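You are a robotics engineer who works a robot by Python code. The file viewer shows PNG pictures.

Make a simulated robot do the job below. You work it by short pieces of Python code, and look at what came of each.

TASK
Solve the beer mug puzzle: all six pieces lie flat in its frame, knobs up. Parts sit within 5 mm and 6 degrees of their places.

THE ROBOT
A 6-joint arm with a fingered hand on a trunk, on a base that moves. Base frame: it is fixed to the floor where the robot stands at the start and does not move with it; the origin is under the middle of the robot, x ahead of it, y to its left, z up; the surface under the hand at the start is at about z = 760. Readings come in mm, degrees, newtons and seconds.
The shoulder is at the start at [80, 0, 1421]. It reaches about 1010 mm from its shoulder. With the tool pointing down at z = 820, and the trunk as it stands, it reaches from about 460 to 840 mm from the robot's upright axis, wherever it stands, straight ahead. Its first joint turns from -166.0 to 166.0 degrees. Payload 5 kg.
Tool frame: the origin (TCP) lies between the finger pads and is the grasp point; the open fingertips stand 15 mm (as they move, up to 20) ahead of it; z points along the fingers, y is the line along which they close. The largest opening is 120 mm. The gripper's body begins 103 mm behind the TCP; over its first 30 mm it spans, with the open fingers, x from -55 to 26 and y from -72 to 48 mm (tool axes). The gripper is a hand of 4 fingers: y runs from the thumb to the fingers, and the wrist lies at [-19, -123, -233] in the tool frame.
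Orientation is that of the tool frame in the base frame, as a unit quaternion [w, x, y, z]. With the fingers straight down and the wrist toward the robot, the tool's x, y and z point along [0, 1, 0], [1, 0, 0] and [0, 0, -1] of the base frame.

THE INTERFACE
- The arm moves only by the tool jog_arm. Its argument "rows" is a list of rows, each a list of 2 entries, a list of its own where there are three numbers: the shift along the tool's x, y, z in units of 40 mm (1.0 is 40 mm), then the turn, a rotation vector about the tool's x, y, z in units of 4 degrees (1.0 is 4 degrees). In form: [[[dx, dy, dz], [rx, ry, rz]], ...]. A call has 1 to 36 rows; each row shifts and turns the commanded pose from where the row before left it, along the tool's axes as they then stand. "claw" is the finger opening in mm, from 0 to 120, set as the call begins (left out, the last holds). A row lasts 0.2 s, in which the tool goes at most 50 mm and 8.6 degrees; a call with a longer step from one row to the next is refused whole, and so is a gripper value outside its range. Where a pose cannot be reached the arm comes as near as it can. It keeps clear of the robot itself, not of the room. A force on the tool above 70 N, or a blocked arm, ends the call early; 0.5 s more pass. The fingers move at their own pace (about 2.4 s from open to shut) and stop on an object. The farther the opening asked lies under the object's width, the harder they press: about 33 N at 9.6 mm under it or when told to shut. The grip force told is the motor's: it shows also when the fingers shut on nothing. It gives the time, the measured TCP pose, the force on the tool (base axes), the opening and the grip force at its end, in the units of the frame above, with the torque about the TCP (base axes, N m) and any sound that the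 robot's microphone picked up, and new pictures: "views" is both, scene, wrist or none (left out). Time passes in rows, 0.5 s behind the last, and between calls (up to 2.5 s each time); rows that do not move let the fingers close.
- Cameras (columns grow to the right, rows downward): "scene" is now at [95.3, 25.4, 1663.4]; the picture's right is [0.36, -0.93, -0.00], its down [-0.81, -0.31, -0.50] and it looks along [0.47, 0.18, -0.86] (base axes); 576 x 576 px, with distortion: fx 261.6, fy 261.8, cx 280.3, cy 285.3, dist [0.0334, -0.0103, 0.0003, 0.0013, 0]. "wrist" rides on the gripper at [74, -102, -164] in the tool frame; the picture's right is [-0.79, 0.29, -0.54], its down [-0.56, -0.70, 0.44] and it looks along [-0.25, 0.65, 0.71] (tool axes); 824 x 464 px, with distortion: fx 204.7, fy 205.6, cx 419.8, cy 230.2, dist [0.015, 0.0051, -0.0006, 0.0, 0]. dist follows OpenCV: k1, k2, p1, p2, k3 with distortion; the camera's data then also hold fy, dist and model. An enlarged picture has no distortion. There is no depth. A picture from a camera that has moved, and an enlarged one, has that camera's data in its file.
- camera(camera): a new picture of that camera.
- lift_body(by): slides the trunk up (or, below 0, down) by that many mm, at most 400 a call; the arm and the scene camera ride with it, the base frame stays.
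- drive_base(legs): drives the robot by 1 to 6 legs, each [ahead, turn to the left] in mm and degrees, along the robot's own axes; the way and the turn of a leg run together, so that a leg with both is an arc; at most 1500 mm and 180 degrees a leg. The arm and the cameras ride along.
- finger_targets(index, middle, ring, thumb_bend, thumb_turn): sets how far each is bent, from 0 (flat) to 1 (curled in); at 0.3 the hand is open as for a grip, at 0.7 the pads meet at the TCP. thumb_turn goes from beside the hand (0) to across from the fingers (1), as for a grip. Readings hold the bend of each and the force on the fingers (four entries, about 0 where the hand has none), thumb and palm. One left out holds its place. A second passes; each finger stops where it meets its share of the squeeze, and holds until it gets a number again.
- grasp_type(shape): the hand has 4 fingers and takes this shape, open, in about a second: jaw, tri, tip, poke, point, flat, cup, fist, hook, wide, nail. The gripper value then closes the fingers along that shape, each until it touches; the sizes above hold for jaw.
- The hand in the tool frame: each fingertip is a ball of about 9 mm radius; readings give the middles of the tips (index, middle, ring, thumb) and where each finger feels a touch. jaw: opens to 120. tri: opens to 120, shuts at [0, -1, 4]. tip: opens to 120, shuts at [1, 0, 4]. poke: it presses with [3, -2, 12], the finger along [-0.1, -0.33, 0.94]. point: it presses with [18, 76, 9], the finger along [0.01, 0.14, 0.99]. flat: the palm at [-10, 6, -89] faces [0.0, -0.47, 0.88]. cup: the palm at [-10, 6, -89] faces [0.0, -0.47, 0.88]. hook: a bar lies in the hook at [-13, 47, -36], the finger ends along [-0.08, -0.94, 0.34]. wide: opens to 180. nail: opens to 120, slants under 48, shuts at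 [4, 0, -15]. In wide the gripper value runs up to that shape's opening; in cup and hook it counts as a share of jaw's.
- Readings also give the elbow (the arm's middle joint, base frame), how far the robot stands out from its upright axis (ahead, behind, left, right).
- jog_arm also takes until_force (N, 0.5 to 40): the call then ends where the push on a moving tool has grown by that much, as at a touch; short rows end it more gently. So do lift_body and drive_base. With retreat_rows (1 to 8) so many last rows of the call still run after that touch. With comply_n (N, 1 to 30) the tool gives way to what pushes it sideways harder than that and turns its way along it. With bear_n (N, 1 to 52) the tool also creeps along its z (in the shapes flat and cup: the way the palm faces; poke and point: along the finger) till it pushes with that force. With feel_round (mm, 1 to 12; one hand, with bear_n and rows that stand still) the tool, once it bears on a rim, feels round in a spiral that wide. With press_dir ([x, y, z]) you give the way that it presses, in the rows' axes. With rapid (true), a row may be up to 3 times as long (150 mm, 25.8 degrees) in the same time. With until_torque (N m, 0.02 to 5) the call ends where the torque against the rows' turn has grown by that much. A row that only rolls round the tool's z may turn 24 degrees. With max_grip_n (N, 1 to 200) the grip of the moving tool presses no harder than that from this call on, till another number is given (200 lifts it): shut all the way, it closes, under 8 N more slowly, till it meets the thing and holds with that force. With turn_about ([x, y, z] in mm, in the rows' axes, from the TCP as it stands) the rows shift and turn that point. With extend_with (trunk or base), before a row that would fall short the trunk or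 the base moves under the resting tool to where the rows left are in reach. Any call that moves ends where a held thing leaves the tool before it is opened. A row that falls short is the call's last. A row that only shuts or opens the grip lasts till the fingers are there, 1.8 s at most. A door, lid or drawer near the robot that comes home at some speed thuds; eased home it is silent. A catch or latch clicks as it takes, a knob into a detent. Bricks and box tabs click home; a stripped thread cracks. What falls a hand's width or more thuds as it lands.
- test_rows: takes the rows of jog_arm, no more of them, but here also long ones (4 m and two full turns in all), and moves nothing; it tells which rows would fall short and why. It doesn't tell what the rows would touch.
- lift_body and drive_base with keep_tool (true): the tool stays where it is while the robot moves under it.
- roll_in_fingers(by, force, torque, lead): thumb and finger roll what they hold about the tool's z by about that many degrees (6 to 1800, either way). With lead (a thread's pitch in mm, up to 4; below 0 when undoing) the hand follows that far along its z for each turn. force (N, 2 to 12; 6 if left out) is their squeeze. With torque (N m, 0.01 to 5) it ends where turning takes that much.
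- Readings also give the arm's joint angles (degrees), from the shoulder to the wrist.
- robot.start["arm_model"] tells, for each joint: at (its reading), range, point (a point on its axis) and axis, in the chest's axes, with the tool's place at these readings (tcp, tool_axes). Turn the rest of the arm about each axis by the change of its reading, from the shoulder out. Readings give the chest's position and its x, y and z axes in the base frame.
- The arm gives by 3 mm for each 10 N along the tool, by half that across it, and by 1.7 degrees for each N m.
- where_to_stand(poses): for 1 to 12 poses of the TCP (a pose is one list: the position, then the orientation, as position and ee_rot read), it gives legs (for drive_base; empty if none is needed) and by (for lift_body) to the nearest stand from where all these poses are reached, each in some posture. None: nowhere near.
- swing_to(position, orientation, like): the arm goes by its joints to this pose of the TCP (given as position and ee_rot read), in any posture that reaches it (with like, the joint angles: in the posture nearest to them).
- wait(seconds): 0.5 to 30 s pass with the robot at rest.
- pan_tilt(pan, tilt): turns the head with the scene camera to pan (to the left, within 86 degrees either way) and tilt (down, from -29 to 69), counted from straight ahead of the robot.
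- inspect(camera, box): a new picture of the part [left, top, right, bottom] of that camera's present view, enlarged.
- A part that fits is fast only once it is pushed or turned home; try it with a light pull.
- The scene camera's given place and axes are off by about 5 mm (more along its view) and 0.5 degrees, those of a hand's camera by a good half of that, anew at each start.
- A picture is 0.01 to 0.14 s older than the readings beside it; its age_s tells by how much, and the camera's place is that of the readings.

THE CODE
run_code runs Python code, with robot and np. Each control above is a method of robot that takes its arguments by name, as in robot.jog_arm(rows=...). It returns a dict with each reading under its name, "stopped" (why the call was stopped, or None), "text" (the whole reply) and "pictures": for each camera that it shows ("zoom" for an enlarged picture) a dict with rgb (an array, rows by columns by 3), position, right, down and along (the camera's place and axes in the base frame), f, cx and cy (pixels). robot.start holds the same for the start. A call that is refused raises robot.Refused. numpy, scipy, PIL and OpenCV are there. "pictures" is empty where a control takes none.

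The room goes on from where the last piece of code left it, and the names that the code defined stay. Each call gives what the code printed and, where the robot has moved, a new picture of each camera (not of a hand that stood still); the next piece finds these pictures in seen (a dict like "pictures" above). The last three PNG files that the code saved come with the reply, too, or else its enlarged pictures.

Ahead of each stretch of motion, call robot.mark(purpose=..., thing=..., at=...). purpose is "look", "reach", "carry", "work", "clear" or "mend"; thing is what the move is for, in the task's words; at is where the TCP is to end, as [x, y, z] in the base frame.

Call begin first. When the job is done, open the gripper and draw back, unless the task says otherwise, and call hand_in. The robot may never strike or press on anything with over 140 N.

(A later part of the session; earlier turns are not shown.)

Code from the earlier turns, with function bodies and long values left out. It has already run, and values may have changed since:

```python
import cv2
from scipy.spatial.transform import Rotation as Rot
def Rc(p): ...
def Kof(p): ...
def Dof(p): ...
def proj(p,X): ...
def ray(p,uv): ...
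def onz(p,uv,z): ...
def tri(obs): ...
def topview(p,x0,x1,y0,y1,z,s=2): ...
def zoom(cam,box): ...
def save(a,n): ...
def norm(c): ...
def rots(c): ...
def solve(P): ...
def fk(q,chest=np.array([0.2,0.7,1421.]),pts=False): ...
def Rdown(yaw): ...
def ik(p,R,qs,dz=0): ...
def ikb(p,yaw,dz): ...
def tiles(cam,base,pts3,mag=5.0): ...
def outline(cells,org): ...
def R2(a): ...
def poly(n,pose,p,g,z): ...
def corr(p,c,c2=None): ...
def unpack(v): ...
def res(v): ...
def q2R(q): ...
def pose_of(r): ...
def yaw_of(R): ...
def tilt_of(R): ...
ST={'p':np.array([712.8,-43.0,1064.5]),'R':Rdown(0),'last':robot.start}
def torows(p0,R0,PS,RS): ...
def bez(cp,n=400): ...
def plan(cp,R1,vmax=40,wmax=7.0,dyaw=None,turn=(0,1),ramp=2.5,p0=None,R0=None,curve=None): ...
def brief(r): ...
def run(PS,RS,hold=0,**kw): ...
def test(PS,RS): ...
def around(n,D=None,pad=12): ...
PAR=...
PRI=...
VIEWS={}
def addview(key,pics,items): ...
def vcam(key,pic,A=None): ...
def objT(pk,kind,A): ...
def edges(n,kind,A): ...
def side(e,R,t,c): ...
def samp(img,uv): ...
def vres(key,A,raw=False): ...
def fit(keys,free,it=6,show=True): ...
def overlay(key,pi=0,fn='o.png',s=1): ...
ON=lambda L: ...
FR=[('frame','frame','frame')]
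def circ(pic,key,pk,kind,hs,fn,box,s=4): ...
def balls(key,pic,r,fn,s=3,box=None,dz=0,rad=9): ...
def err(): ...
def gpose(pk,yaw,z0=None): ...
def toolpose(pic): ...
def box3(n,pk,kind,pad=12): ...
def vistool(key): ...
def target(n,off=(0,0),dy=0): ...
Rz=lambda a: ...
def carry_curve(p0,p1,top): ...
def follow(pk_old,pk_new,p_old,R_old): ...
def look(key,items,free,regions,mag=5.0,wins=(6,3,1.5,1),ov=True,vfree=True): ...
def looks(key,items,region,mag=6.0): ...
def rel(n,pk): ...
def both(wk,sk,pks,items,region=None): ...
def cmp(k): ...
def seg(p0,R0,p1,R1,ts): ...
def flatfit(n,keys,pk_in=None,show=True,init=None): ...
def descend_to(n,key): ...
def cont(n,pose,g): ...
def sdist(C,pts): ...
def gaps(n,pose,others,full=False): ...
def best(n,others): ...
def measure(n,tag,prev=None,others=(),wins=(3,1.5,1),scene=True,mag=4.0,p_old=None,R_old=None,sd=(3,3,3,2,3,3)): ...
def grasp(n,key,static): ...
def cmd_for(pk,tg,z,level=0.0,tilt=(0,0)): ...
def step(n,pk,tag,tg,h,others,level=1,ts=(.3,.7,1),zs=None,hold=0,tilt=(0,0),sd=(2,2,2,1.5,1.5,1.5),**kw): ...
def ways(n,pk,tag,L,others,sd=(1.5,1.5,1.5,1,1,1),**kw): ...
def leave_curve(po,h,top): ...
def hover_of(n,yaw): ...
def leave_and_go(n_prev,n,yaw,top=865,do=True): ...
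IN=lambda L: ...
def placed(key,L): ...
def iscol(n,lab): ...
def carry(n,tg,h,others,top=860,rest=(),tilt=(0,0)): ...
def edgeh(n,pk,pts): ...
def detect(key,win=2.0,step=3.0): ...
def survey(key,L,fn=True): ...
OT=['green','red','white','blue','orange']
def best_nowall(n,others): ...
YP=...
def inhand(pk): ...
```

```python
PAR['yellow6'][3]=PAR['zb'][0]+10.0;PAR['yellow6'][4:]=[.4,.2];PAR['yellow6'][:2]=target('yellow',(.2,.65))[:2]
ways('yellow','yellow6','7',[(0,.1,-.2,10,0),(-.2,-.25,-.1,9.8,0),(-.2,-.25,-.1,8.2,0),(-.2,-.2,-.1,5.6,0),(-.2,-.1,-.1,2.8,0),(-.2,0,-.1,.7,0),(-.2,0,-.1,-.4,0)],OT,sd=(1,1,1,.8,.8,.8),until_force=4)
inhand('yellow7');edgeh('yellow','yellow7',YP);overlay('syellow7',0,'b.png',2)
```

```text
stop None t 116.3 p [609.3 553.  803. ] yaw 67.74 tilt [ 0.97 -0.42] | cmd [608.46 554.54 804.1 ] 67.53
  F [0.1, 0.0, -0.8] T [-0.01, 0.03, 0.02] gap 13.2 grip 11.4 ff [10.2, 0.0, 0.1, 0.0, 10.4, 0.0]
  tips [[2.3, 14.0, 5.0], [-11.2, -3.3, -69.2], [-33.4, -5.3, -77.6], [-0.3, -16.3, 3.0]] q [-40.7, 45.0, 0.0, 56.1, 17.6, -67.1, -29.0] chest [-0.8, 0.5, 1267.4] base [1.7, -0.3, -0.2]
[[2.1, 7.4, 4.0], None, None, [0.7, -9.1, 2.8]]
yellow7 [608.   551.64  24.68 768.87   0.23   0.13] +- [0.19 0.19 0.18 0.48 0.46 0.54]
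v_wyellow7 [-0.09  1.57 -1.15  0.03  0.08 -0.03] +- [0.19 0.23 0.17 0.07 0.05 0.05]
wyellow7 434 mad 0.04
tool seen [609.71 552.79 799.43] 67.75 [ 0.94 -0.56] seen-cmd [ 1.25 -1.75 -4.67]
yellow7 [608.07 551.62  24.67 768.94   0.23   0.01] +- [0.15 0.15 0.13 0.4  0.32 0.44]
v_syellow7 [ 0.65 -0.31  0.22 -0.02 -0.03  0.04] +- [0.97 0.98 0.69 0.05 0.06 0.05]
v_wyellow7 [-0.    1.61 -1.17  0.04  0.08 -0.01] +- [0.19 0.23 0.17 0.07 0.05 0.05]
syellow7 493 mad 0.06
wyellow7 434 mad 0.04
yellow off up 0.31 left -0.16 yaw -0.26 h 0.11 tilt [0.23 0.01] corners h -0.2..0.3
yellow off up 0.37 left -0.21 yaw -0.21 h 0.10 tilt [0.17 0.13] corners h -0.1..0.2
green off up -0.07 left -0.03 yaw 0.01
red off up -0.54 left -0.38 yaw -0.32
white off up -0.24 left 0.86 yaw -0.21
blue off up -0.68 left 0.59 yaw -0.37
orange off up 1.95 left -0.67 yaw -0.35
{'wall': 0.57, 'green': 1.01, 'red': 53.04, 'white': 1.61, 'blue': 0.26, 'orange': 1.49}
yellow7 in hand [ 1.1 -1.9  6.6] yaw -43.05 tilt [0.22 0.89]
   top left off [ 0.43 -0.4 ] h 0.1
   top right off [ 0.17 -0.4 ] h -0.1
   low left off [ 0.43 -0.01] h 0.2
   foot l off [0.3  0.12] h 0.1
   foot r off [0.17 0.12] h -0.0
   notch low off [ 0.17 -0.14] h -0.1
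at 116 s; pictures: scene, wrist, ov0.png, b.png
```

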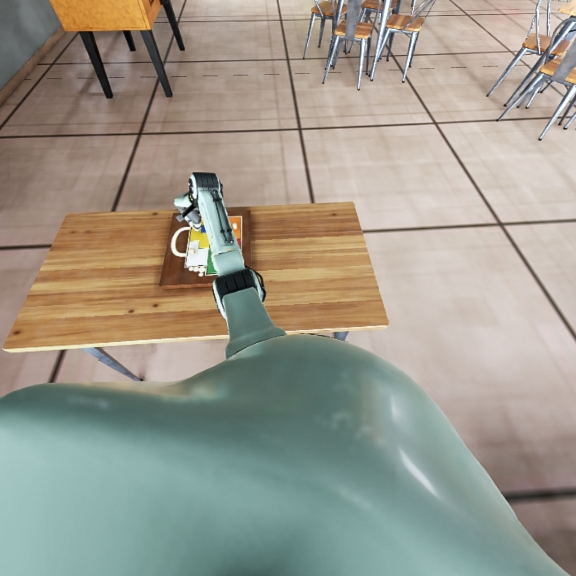

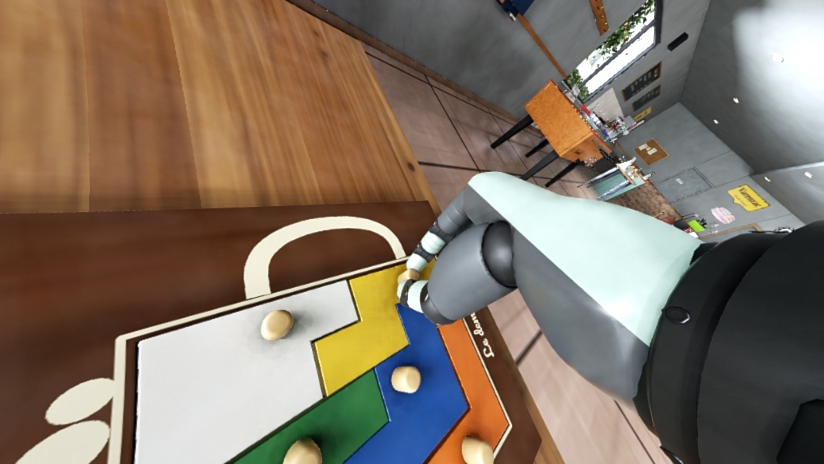

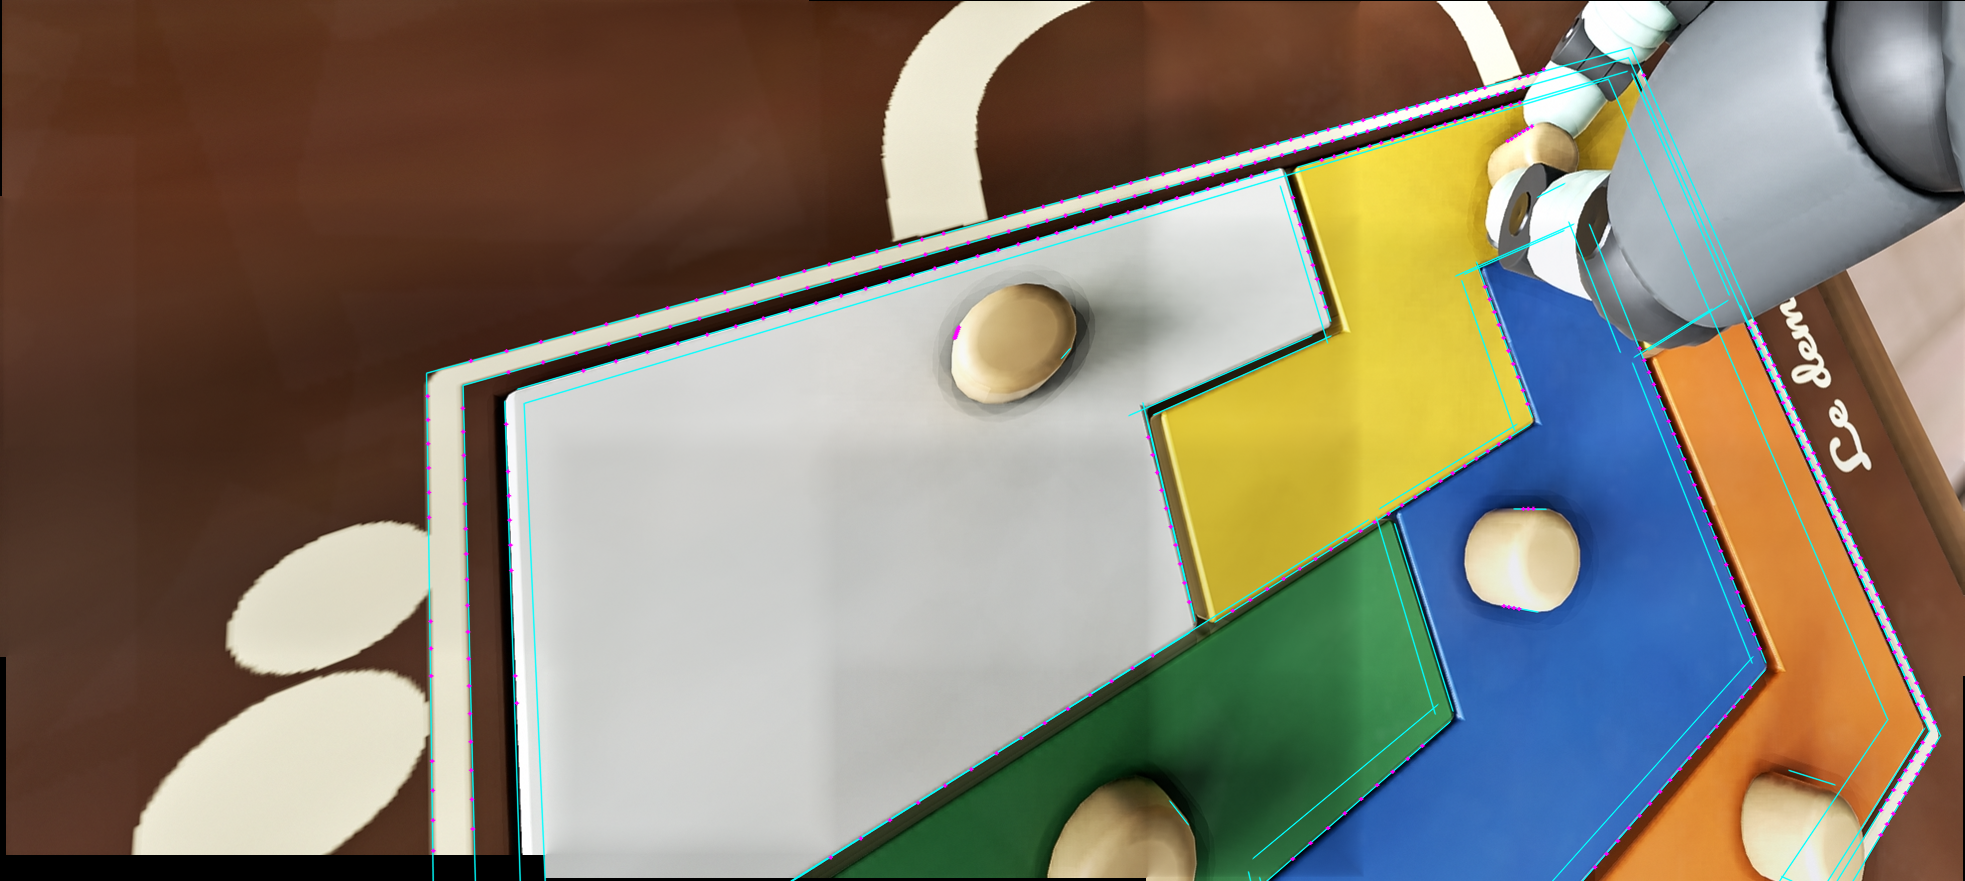

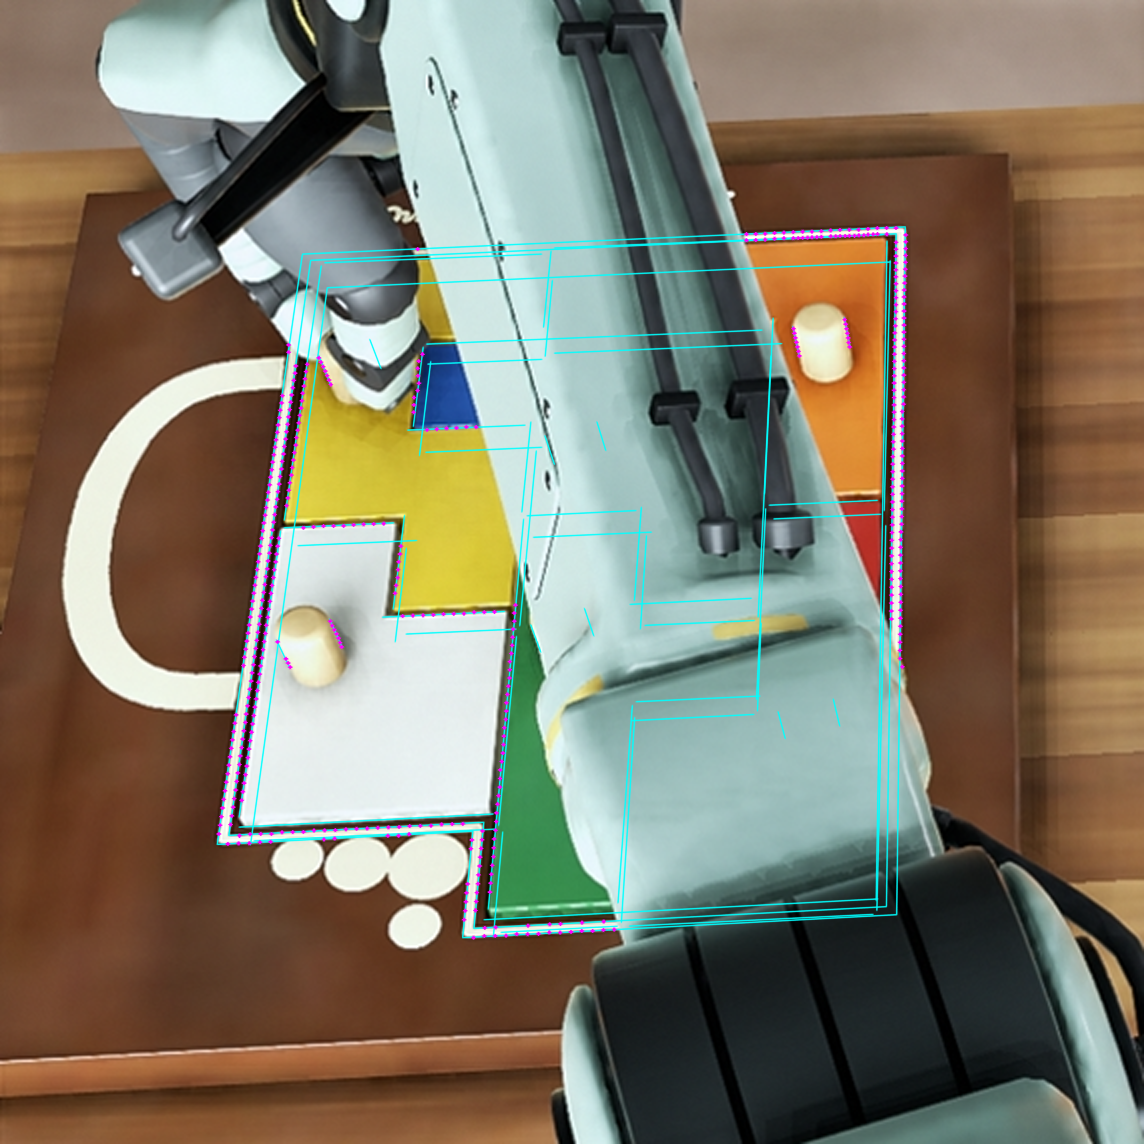

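```python
po=ST['p'].copy();end=np.array([590,250,915.])
cv=np.r_[np.linspace(po,po+[0,0,22],20)[:-1],bez([po+[0,0,22],po+[0,0,70],[po[0],po[1]-60,915],end])]
PS,RS=plan(None,Rdown(58),curve=cv,turn=(.15,1),vmax=40,ramp=3)
tr_=robot.test_rows(rows=torows(po,ST['R'],PS,RS));assert 'every row is in reach' in tr_['text'],tr_['text']
robot.mark(purpose='clear',thing='yellow piece',at=list(map(float,end)))
run([],[],hold=1,claw=30)
r=run(PS,RS,claw=120);print(r['text'])
PAR['yellow_in']=PAR['yellow7'][:3].copy();PAR['orange_in']=target('orange',(1.0,-.8),-.1)
ALL=OT+['yellow']
survey('fin',ALL,fn=False)
# free fit: height and tilt of each piece
for k in('wfin','sfin'):
    VIEWS[k+'2']=dict(VIEWS[k],items=FR+[(m,m+'_F','free') for m in ALL],obs=[]);PAR['v_'+k+'2']=PAR['v_'+k].copy();PRI['v_'+k+'2']=PRI['v_'+k]
for m in ALL:PAR[m+'_F']=np.r_[PAR[m+'_in'],PAR['zb'][0],0,0];PRI[m+'_F']=(PAR[m+'_F'].copy(),np.array([2,2,2,3,3,3.]))
for win in(1.2,1):
    for k in('wfin2','sfin2'):detect(k,win)
    fit(['wfin2','sfin2'],[m+'_F' for m in ALL],show=False)
for m in ALL:rel(m,m+'_F')
save(cv2.resize(VIEWS['wfin']['pics'][0]['rgb'],None,fx=1.5,fy=1.5,interpolation=cv2.INTER_CUBIC),'a.png');save(cv2.resize(VIEWS['sfin']['pics'][0]['rgb'],None,fx=2,fy=2,interpolation=cv2.INTER_CUBIC),'b.png')
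```

```text
stop None t 117.9 p [609.1 552.5 803. ] yaw 67.74 tilt [ 1.06 -0.56] | cmd [608.46 554.54 804.1 ] 67.53
  F [-0.3, -0.2, 0.1] T [-0.01, 0.03, 0.03] gap 32.5 grip 0.1 ff [0.1, 0.0, 0.0, 0.0, 0.0, 0.1]
  tips [[0.6, 25.7, 5.0], [-11.4, -3.8, -55.9], [-33.1, -8.7, -65.7], [-0.3, -25.9, 2.7]] q [-40.7, 44.9, 0.0, 56.3, 17.6, -67.1, -29.0] chest [-0.8, 0.5, 1267.4] base [1.7, -0.3, -0.2]
stop None t 120.9 p [590.8 248.4 913.6] yaw 58.20 tilt [0. 0.] | cmd [590. 250. 915.] 58.00
  F [-0.2, -0.1, -0.4] T [-0.03, -0.01, 0.01] gap 111.6 grip 0.1 ff [0.1, 0.0, 0.1, 0.0, 0.1, 0.1]
  tips [[-0.3, 64.1, 3.9], [-12.7, -5.3, -56.1], [-33.1, -8.7, -65.7], [0.0, -70.1, 1.8]] q [-16.1, 27.5, 0.0, 109.8, 24.8, -106.5, -28.3] chest [-0.8, 0.3, 1267.4] base [1.7, -0.3, -0.2]
time_s: 120.9
position: [590.8, 248.4, 913.6]
ee_rot: [0.0, 0.274, 0.962, 0.0]
wrist_force: [-0.2, -0.1, -0.4]
wrist_torque: [-0.03, -0.01, 0.01]
finger_gap: 111.6
gripper_force: 0.1
shape: tip
bend: [0.32, 0.93, 0.95, 0.33, 0.97]
finger forces: [0.1, 0.0, 0.1, 0.0, 0.1, 0.1]
fingertips: [[-0.3, 64.1, 3.9], [-12.7, -5.3, -56.1], [-33.1, -8.7, -65.7], [0.0, -70.1, 1.8]]
joint angles: [-16.1, 27.5, 0.0, 109.8, 24.8, -106.5, -28.3]
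elbow: [293.7, 62.4, 920.1]
joints allow a turn about the tool's z of: [90.0, -30.0]
trunk travel left (down, up): [-545.0, 295.0]
robot x, y, heading: [1.7, -0.3, -0.2]
stands out: [660.0, 296.0, 338.0, 338.0]
chest position: [-0.8, 0.3, 1267.4]
chest axes: [[1.0, 0.0, -0.0001], [0.0, 1.0, 0.0], [0.0001, 0.0, 1.0]]
head pan, tilt: [21.3, 59.8]
green_in [539.95 440.73 -65.11] +- [0.1  0.15 0.15]
red_in [537.19 359.59 114.72] +- [0.12 0.11 0.11]
white_in [509.22 506.75 114.76] +- [0.11 0.17 0.19]
blue_in [604.44 471.73 114.64] +- [0.14 0.14 0.16]
orange_in [670.5  421.83 205.77] +- [0.21 0.19 0.19]
yellow_in [608.15 551.23  24.54] +- [0.14 0.16 0.13]
v_wfin [-0.49  0.29  0.52  0.06 -0.   -0.05] +- [0.47 0.38 0.22 0.05 0.06 0.05]
wfin 857 mad 0.05
tool seen [592.32 248.06 909.2 ] 58.23 [-0.18  0.09] seen-cmd [ 2.32 -1.94 -5.8 ]
green_in [539.95 440.88 -64.95] +- [0.09 0.11 0.13]
red_in [537.23 359.65 114.68] +- [0.11 0.1  0.1 ]
white_in [509.2  506.78 114.79] +- [0.09 0.12 0.16]
blue_in [604.5  471.74 114.54] +- [0.12 0.11 0.13]
orange_in [670.74 421.87 205.82] +- [0.18 0.15 0.15]
yellow_in [608.21 551.22  24.55] +- [0.12 0.12 0.1 ]
v_wfin [-0.31  0.01  0.3   0.02 -0.01 -0.07] +- [0.43 0.35 0.21 0.04 0.05 0.04]
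v_sfin [ 0.69 -0.48  0.92 -0.01 -0.04 -0.01] +- [0.9  0.82 0.73 0.05 0.06 0.04]
wfin 861 mad 0.05
sfin 926 mad 0.09
green off up -0.14 left 0.12 yaw 0.12
    {'wall': 0.82, 'red': 1.1, 'white': 1.64, 'blue': -0.11, 'orange': 38.46, 'yellow': 0.54}
red off up -0.83 left -0.40 yaw -0.24
    {'wall': 0.09, 'green': 1.1, 'white': 38.29, 'blue': 2.81, 'orange': 3.96, 'yellow': 53.03}
white off up -0.25 left 0.83 yaw -0.13
    {'wall': 0.04, 'green': 1.64, 'red': 38.29, 'blue': 36.53, 'orange': 83.35, 'yellow': 1.3}
blue off up -0.60 left 0.90 yaw -0.39
    {'wall': 36.22, 'green': -0.11, 'red': 2.81, 'white': 36.53, 'orange': 1.56, 'yellow': -0.25}
orange off up 2.46 left -0.25 yaw 0.90
    {'wall': -1.73, 'green': 38.46, 'red': 3.96, 'white': 83.35, 'blue': 1.56, 'yellow': -0.5}
yellow off up 0.27 left -0.59 yaw -0.37
    {'wall': 0.62, 'green': 0.54, 'red': 53.03, 'white': 1.3, 'blue': -0.25, 'orange': -0.5}
green off up -0.08 left 0.70 yaw 0.82 h -0.01 tilt [1.04 0.75] corners h -1.3..0.7
red off up -0.88 left -0.43 yaw -0.18 h 0.17 tilt [-0.07  0.21] corners h -0.2..0.4
white off up -0.17 left 1.02 yaw 0.09 h -0.17 tilt [0.22 0.29] corners h -0.5..0.1
blue off up -0.61 left 0.90 yaw -0.37 h 0.02 tilt [0.04 0.04] corners h -0.1..0.1
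orange off up 1.71 left -0.33 yaw 0.67 h -0.21 tilt [ 0.81 -0.22] corners h -0.9..1.3
yellow off up 0.24 left -0.62 yaw -0.41 h 0.06 tilt [ 0.07 -0.03] corners h -0.1..0.1
at 124 s; pictures: scene, wrist, a.png, b.png
```

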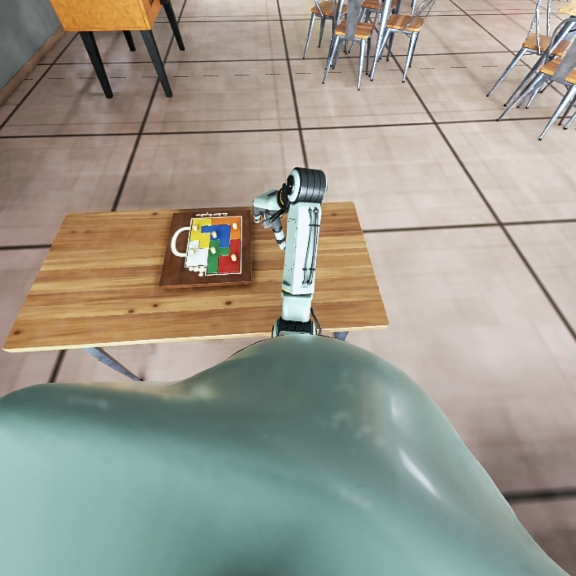

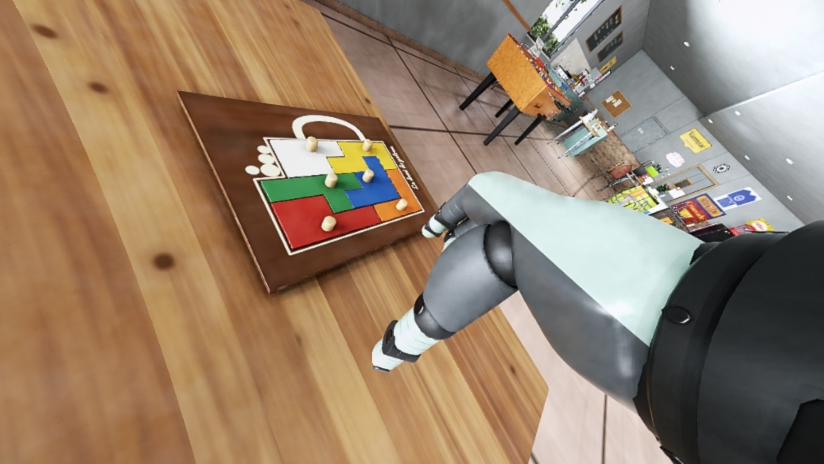

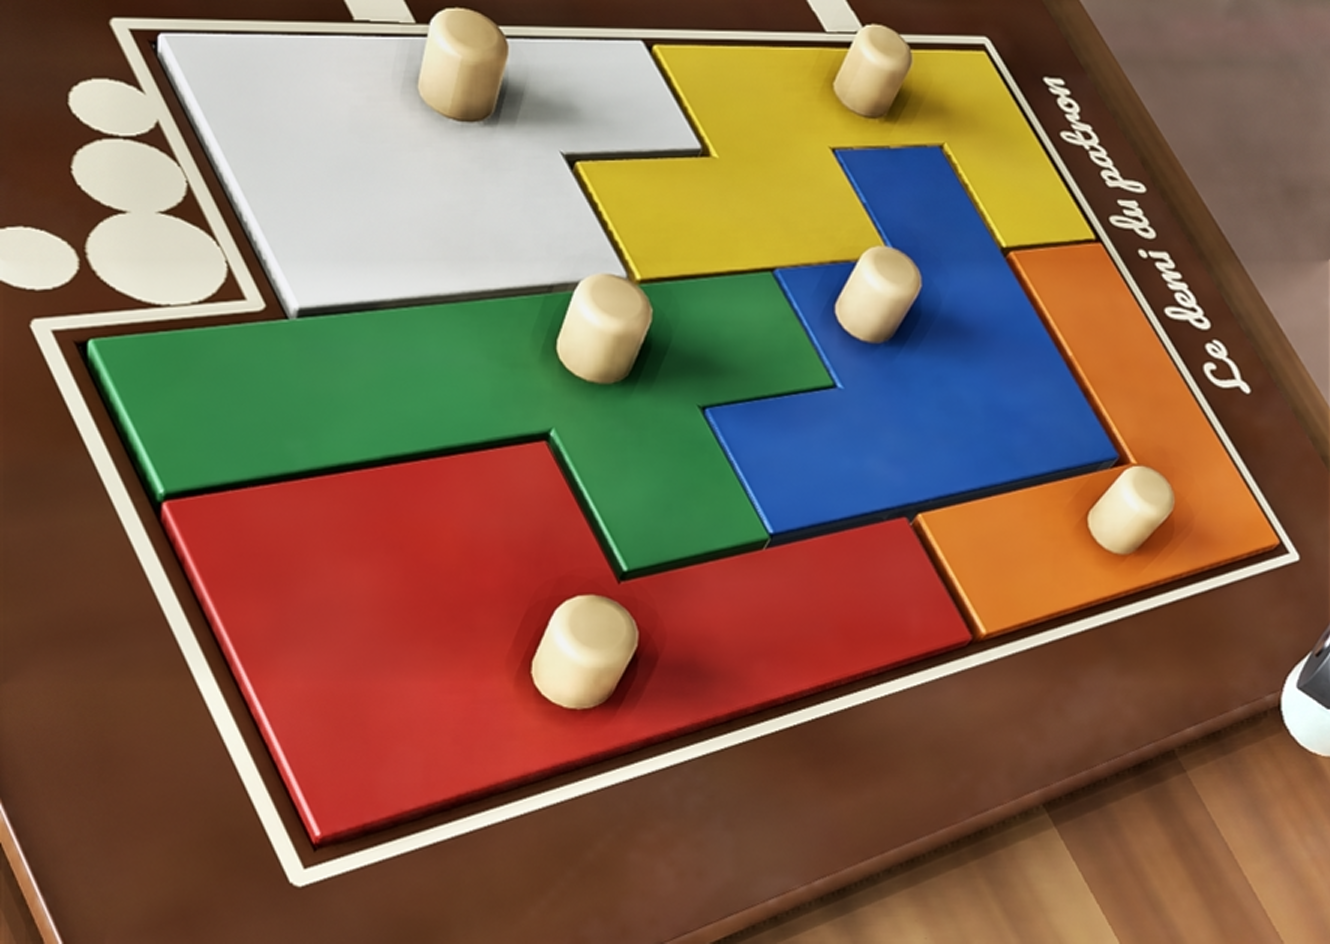

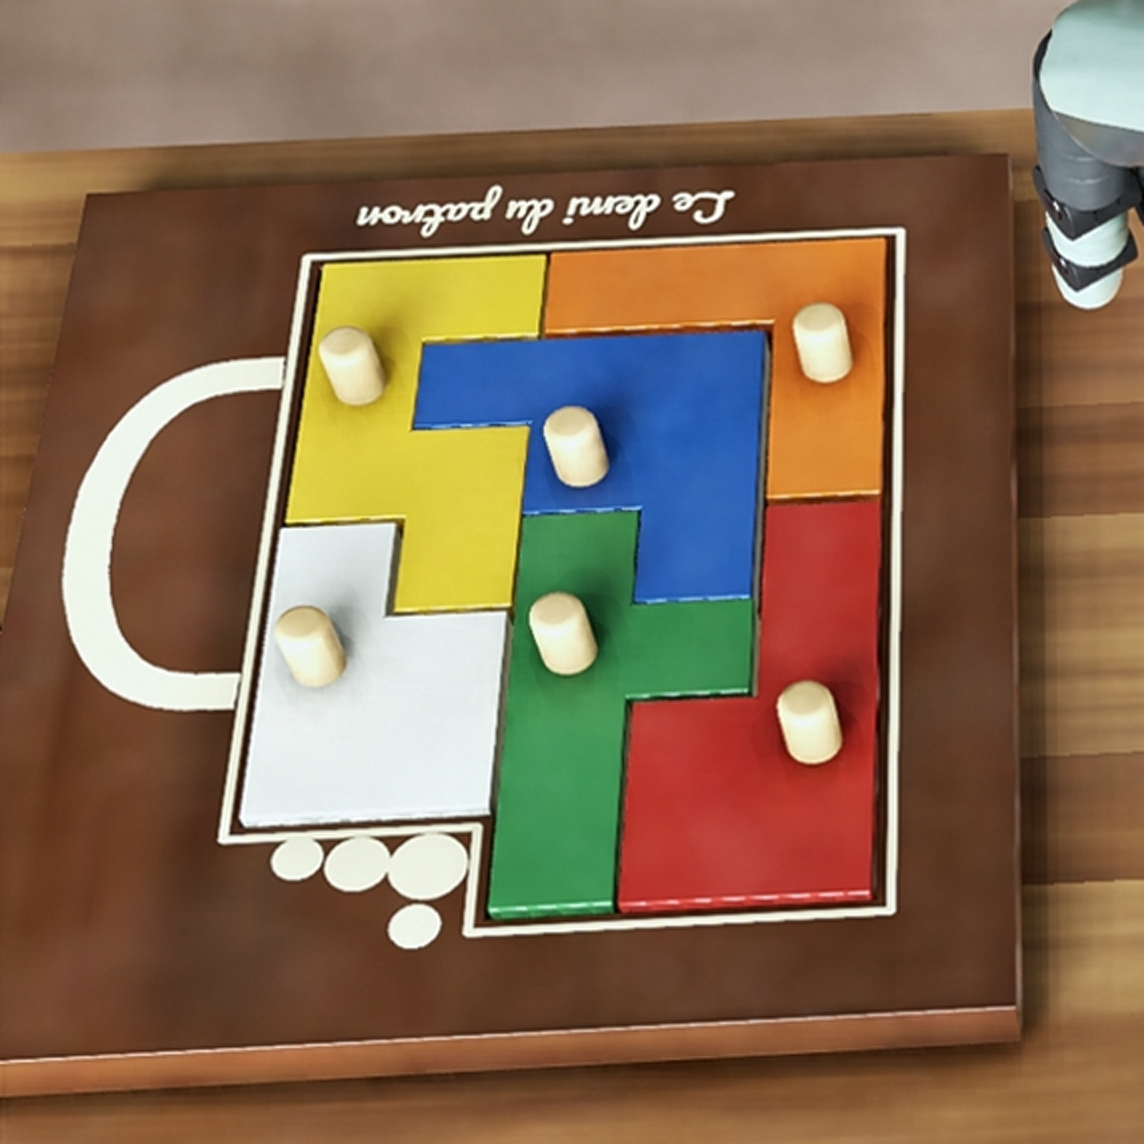

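Request:
hand_in()

```text
Handed in.
```

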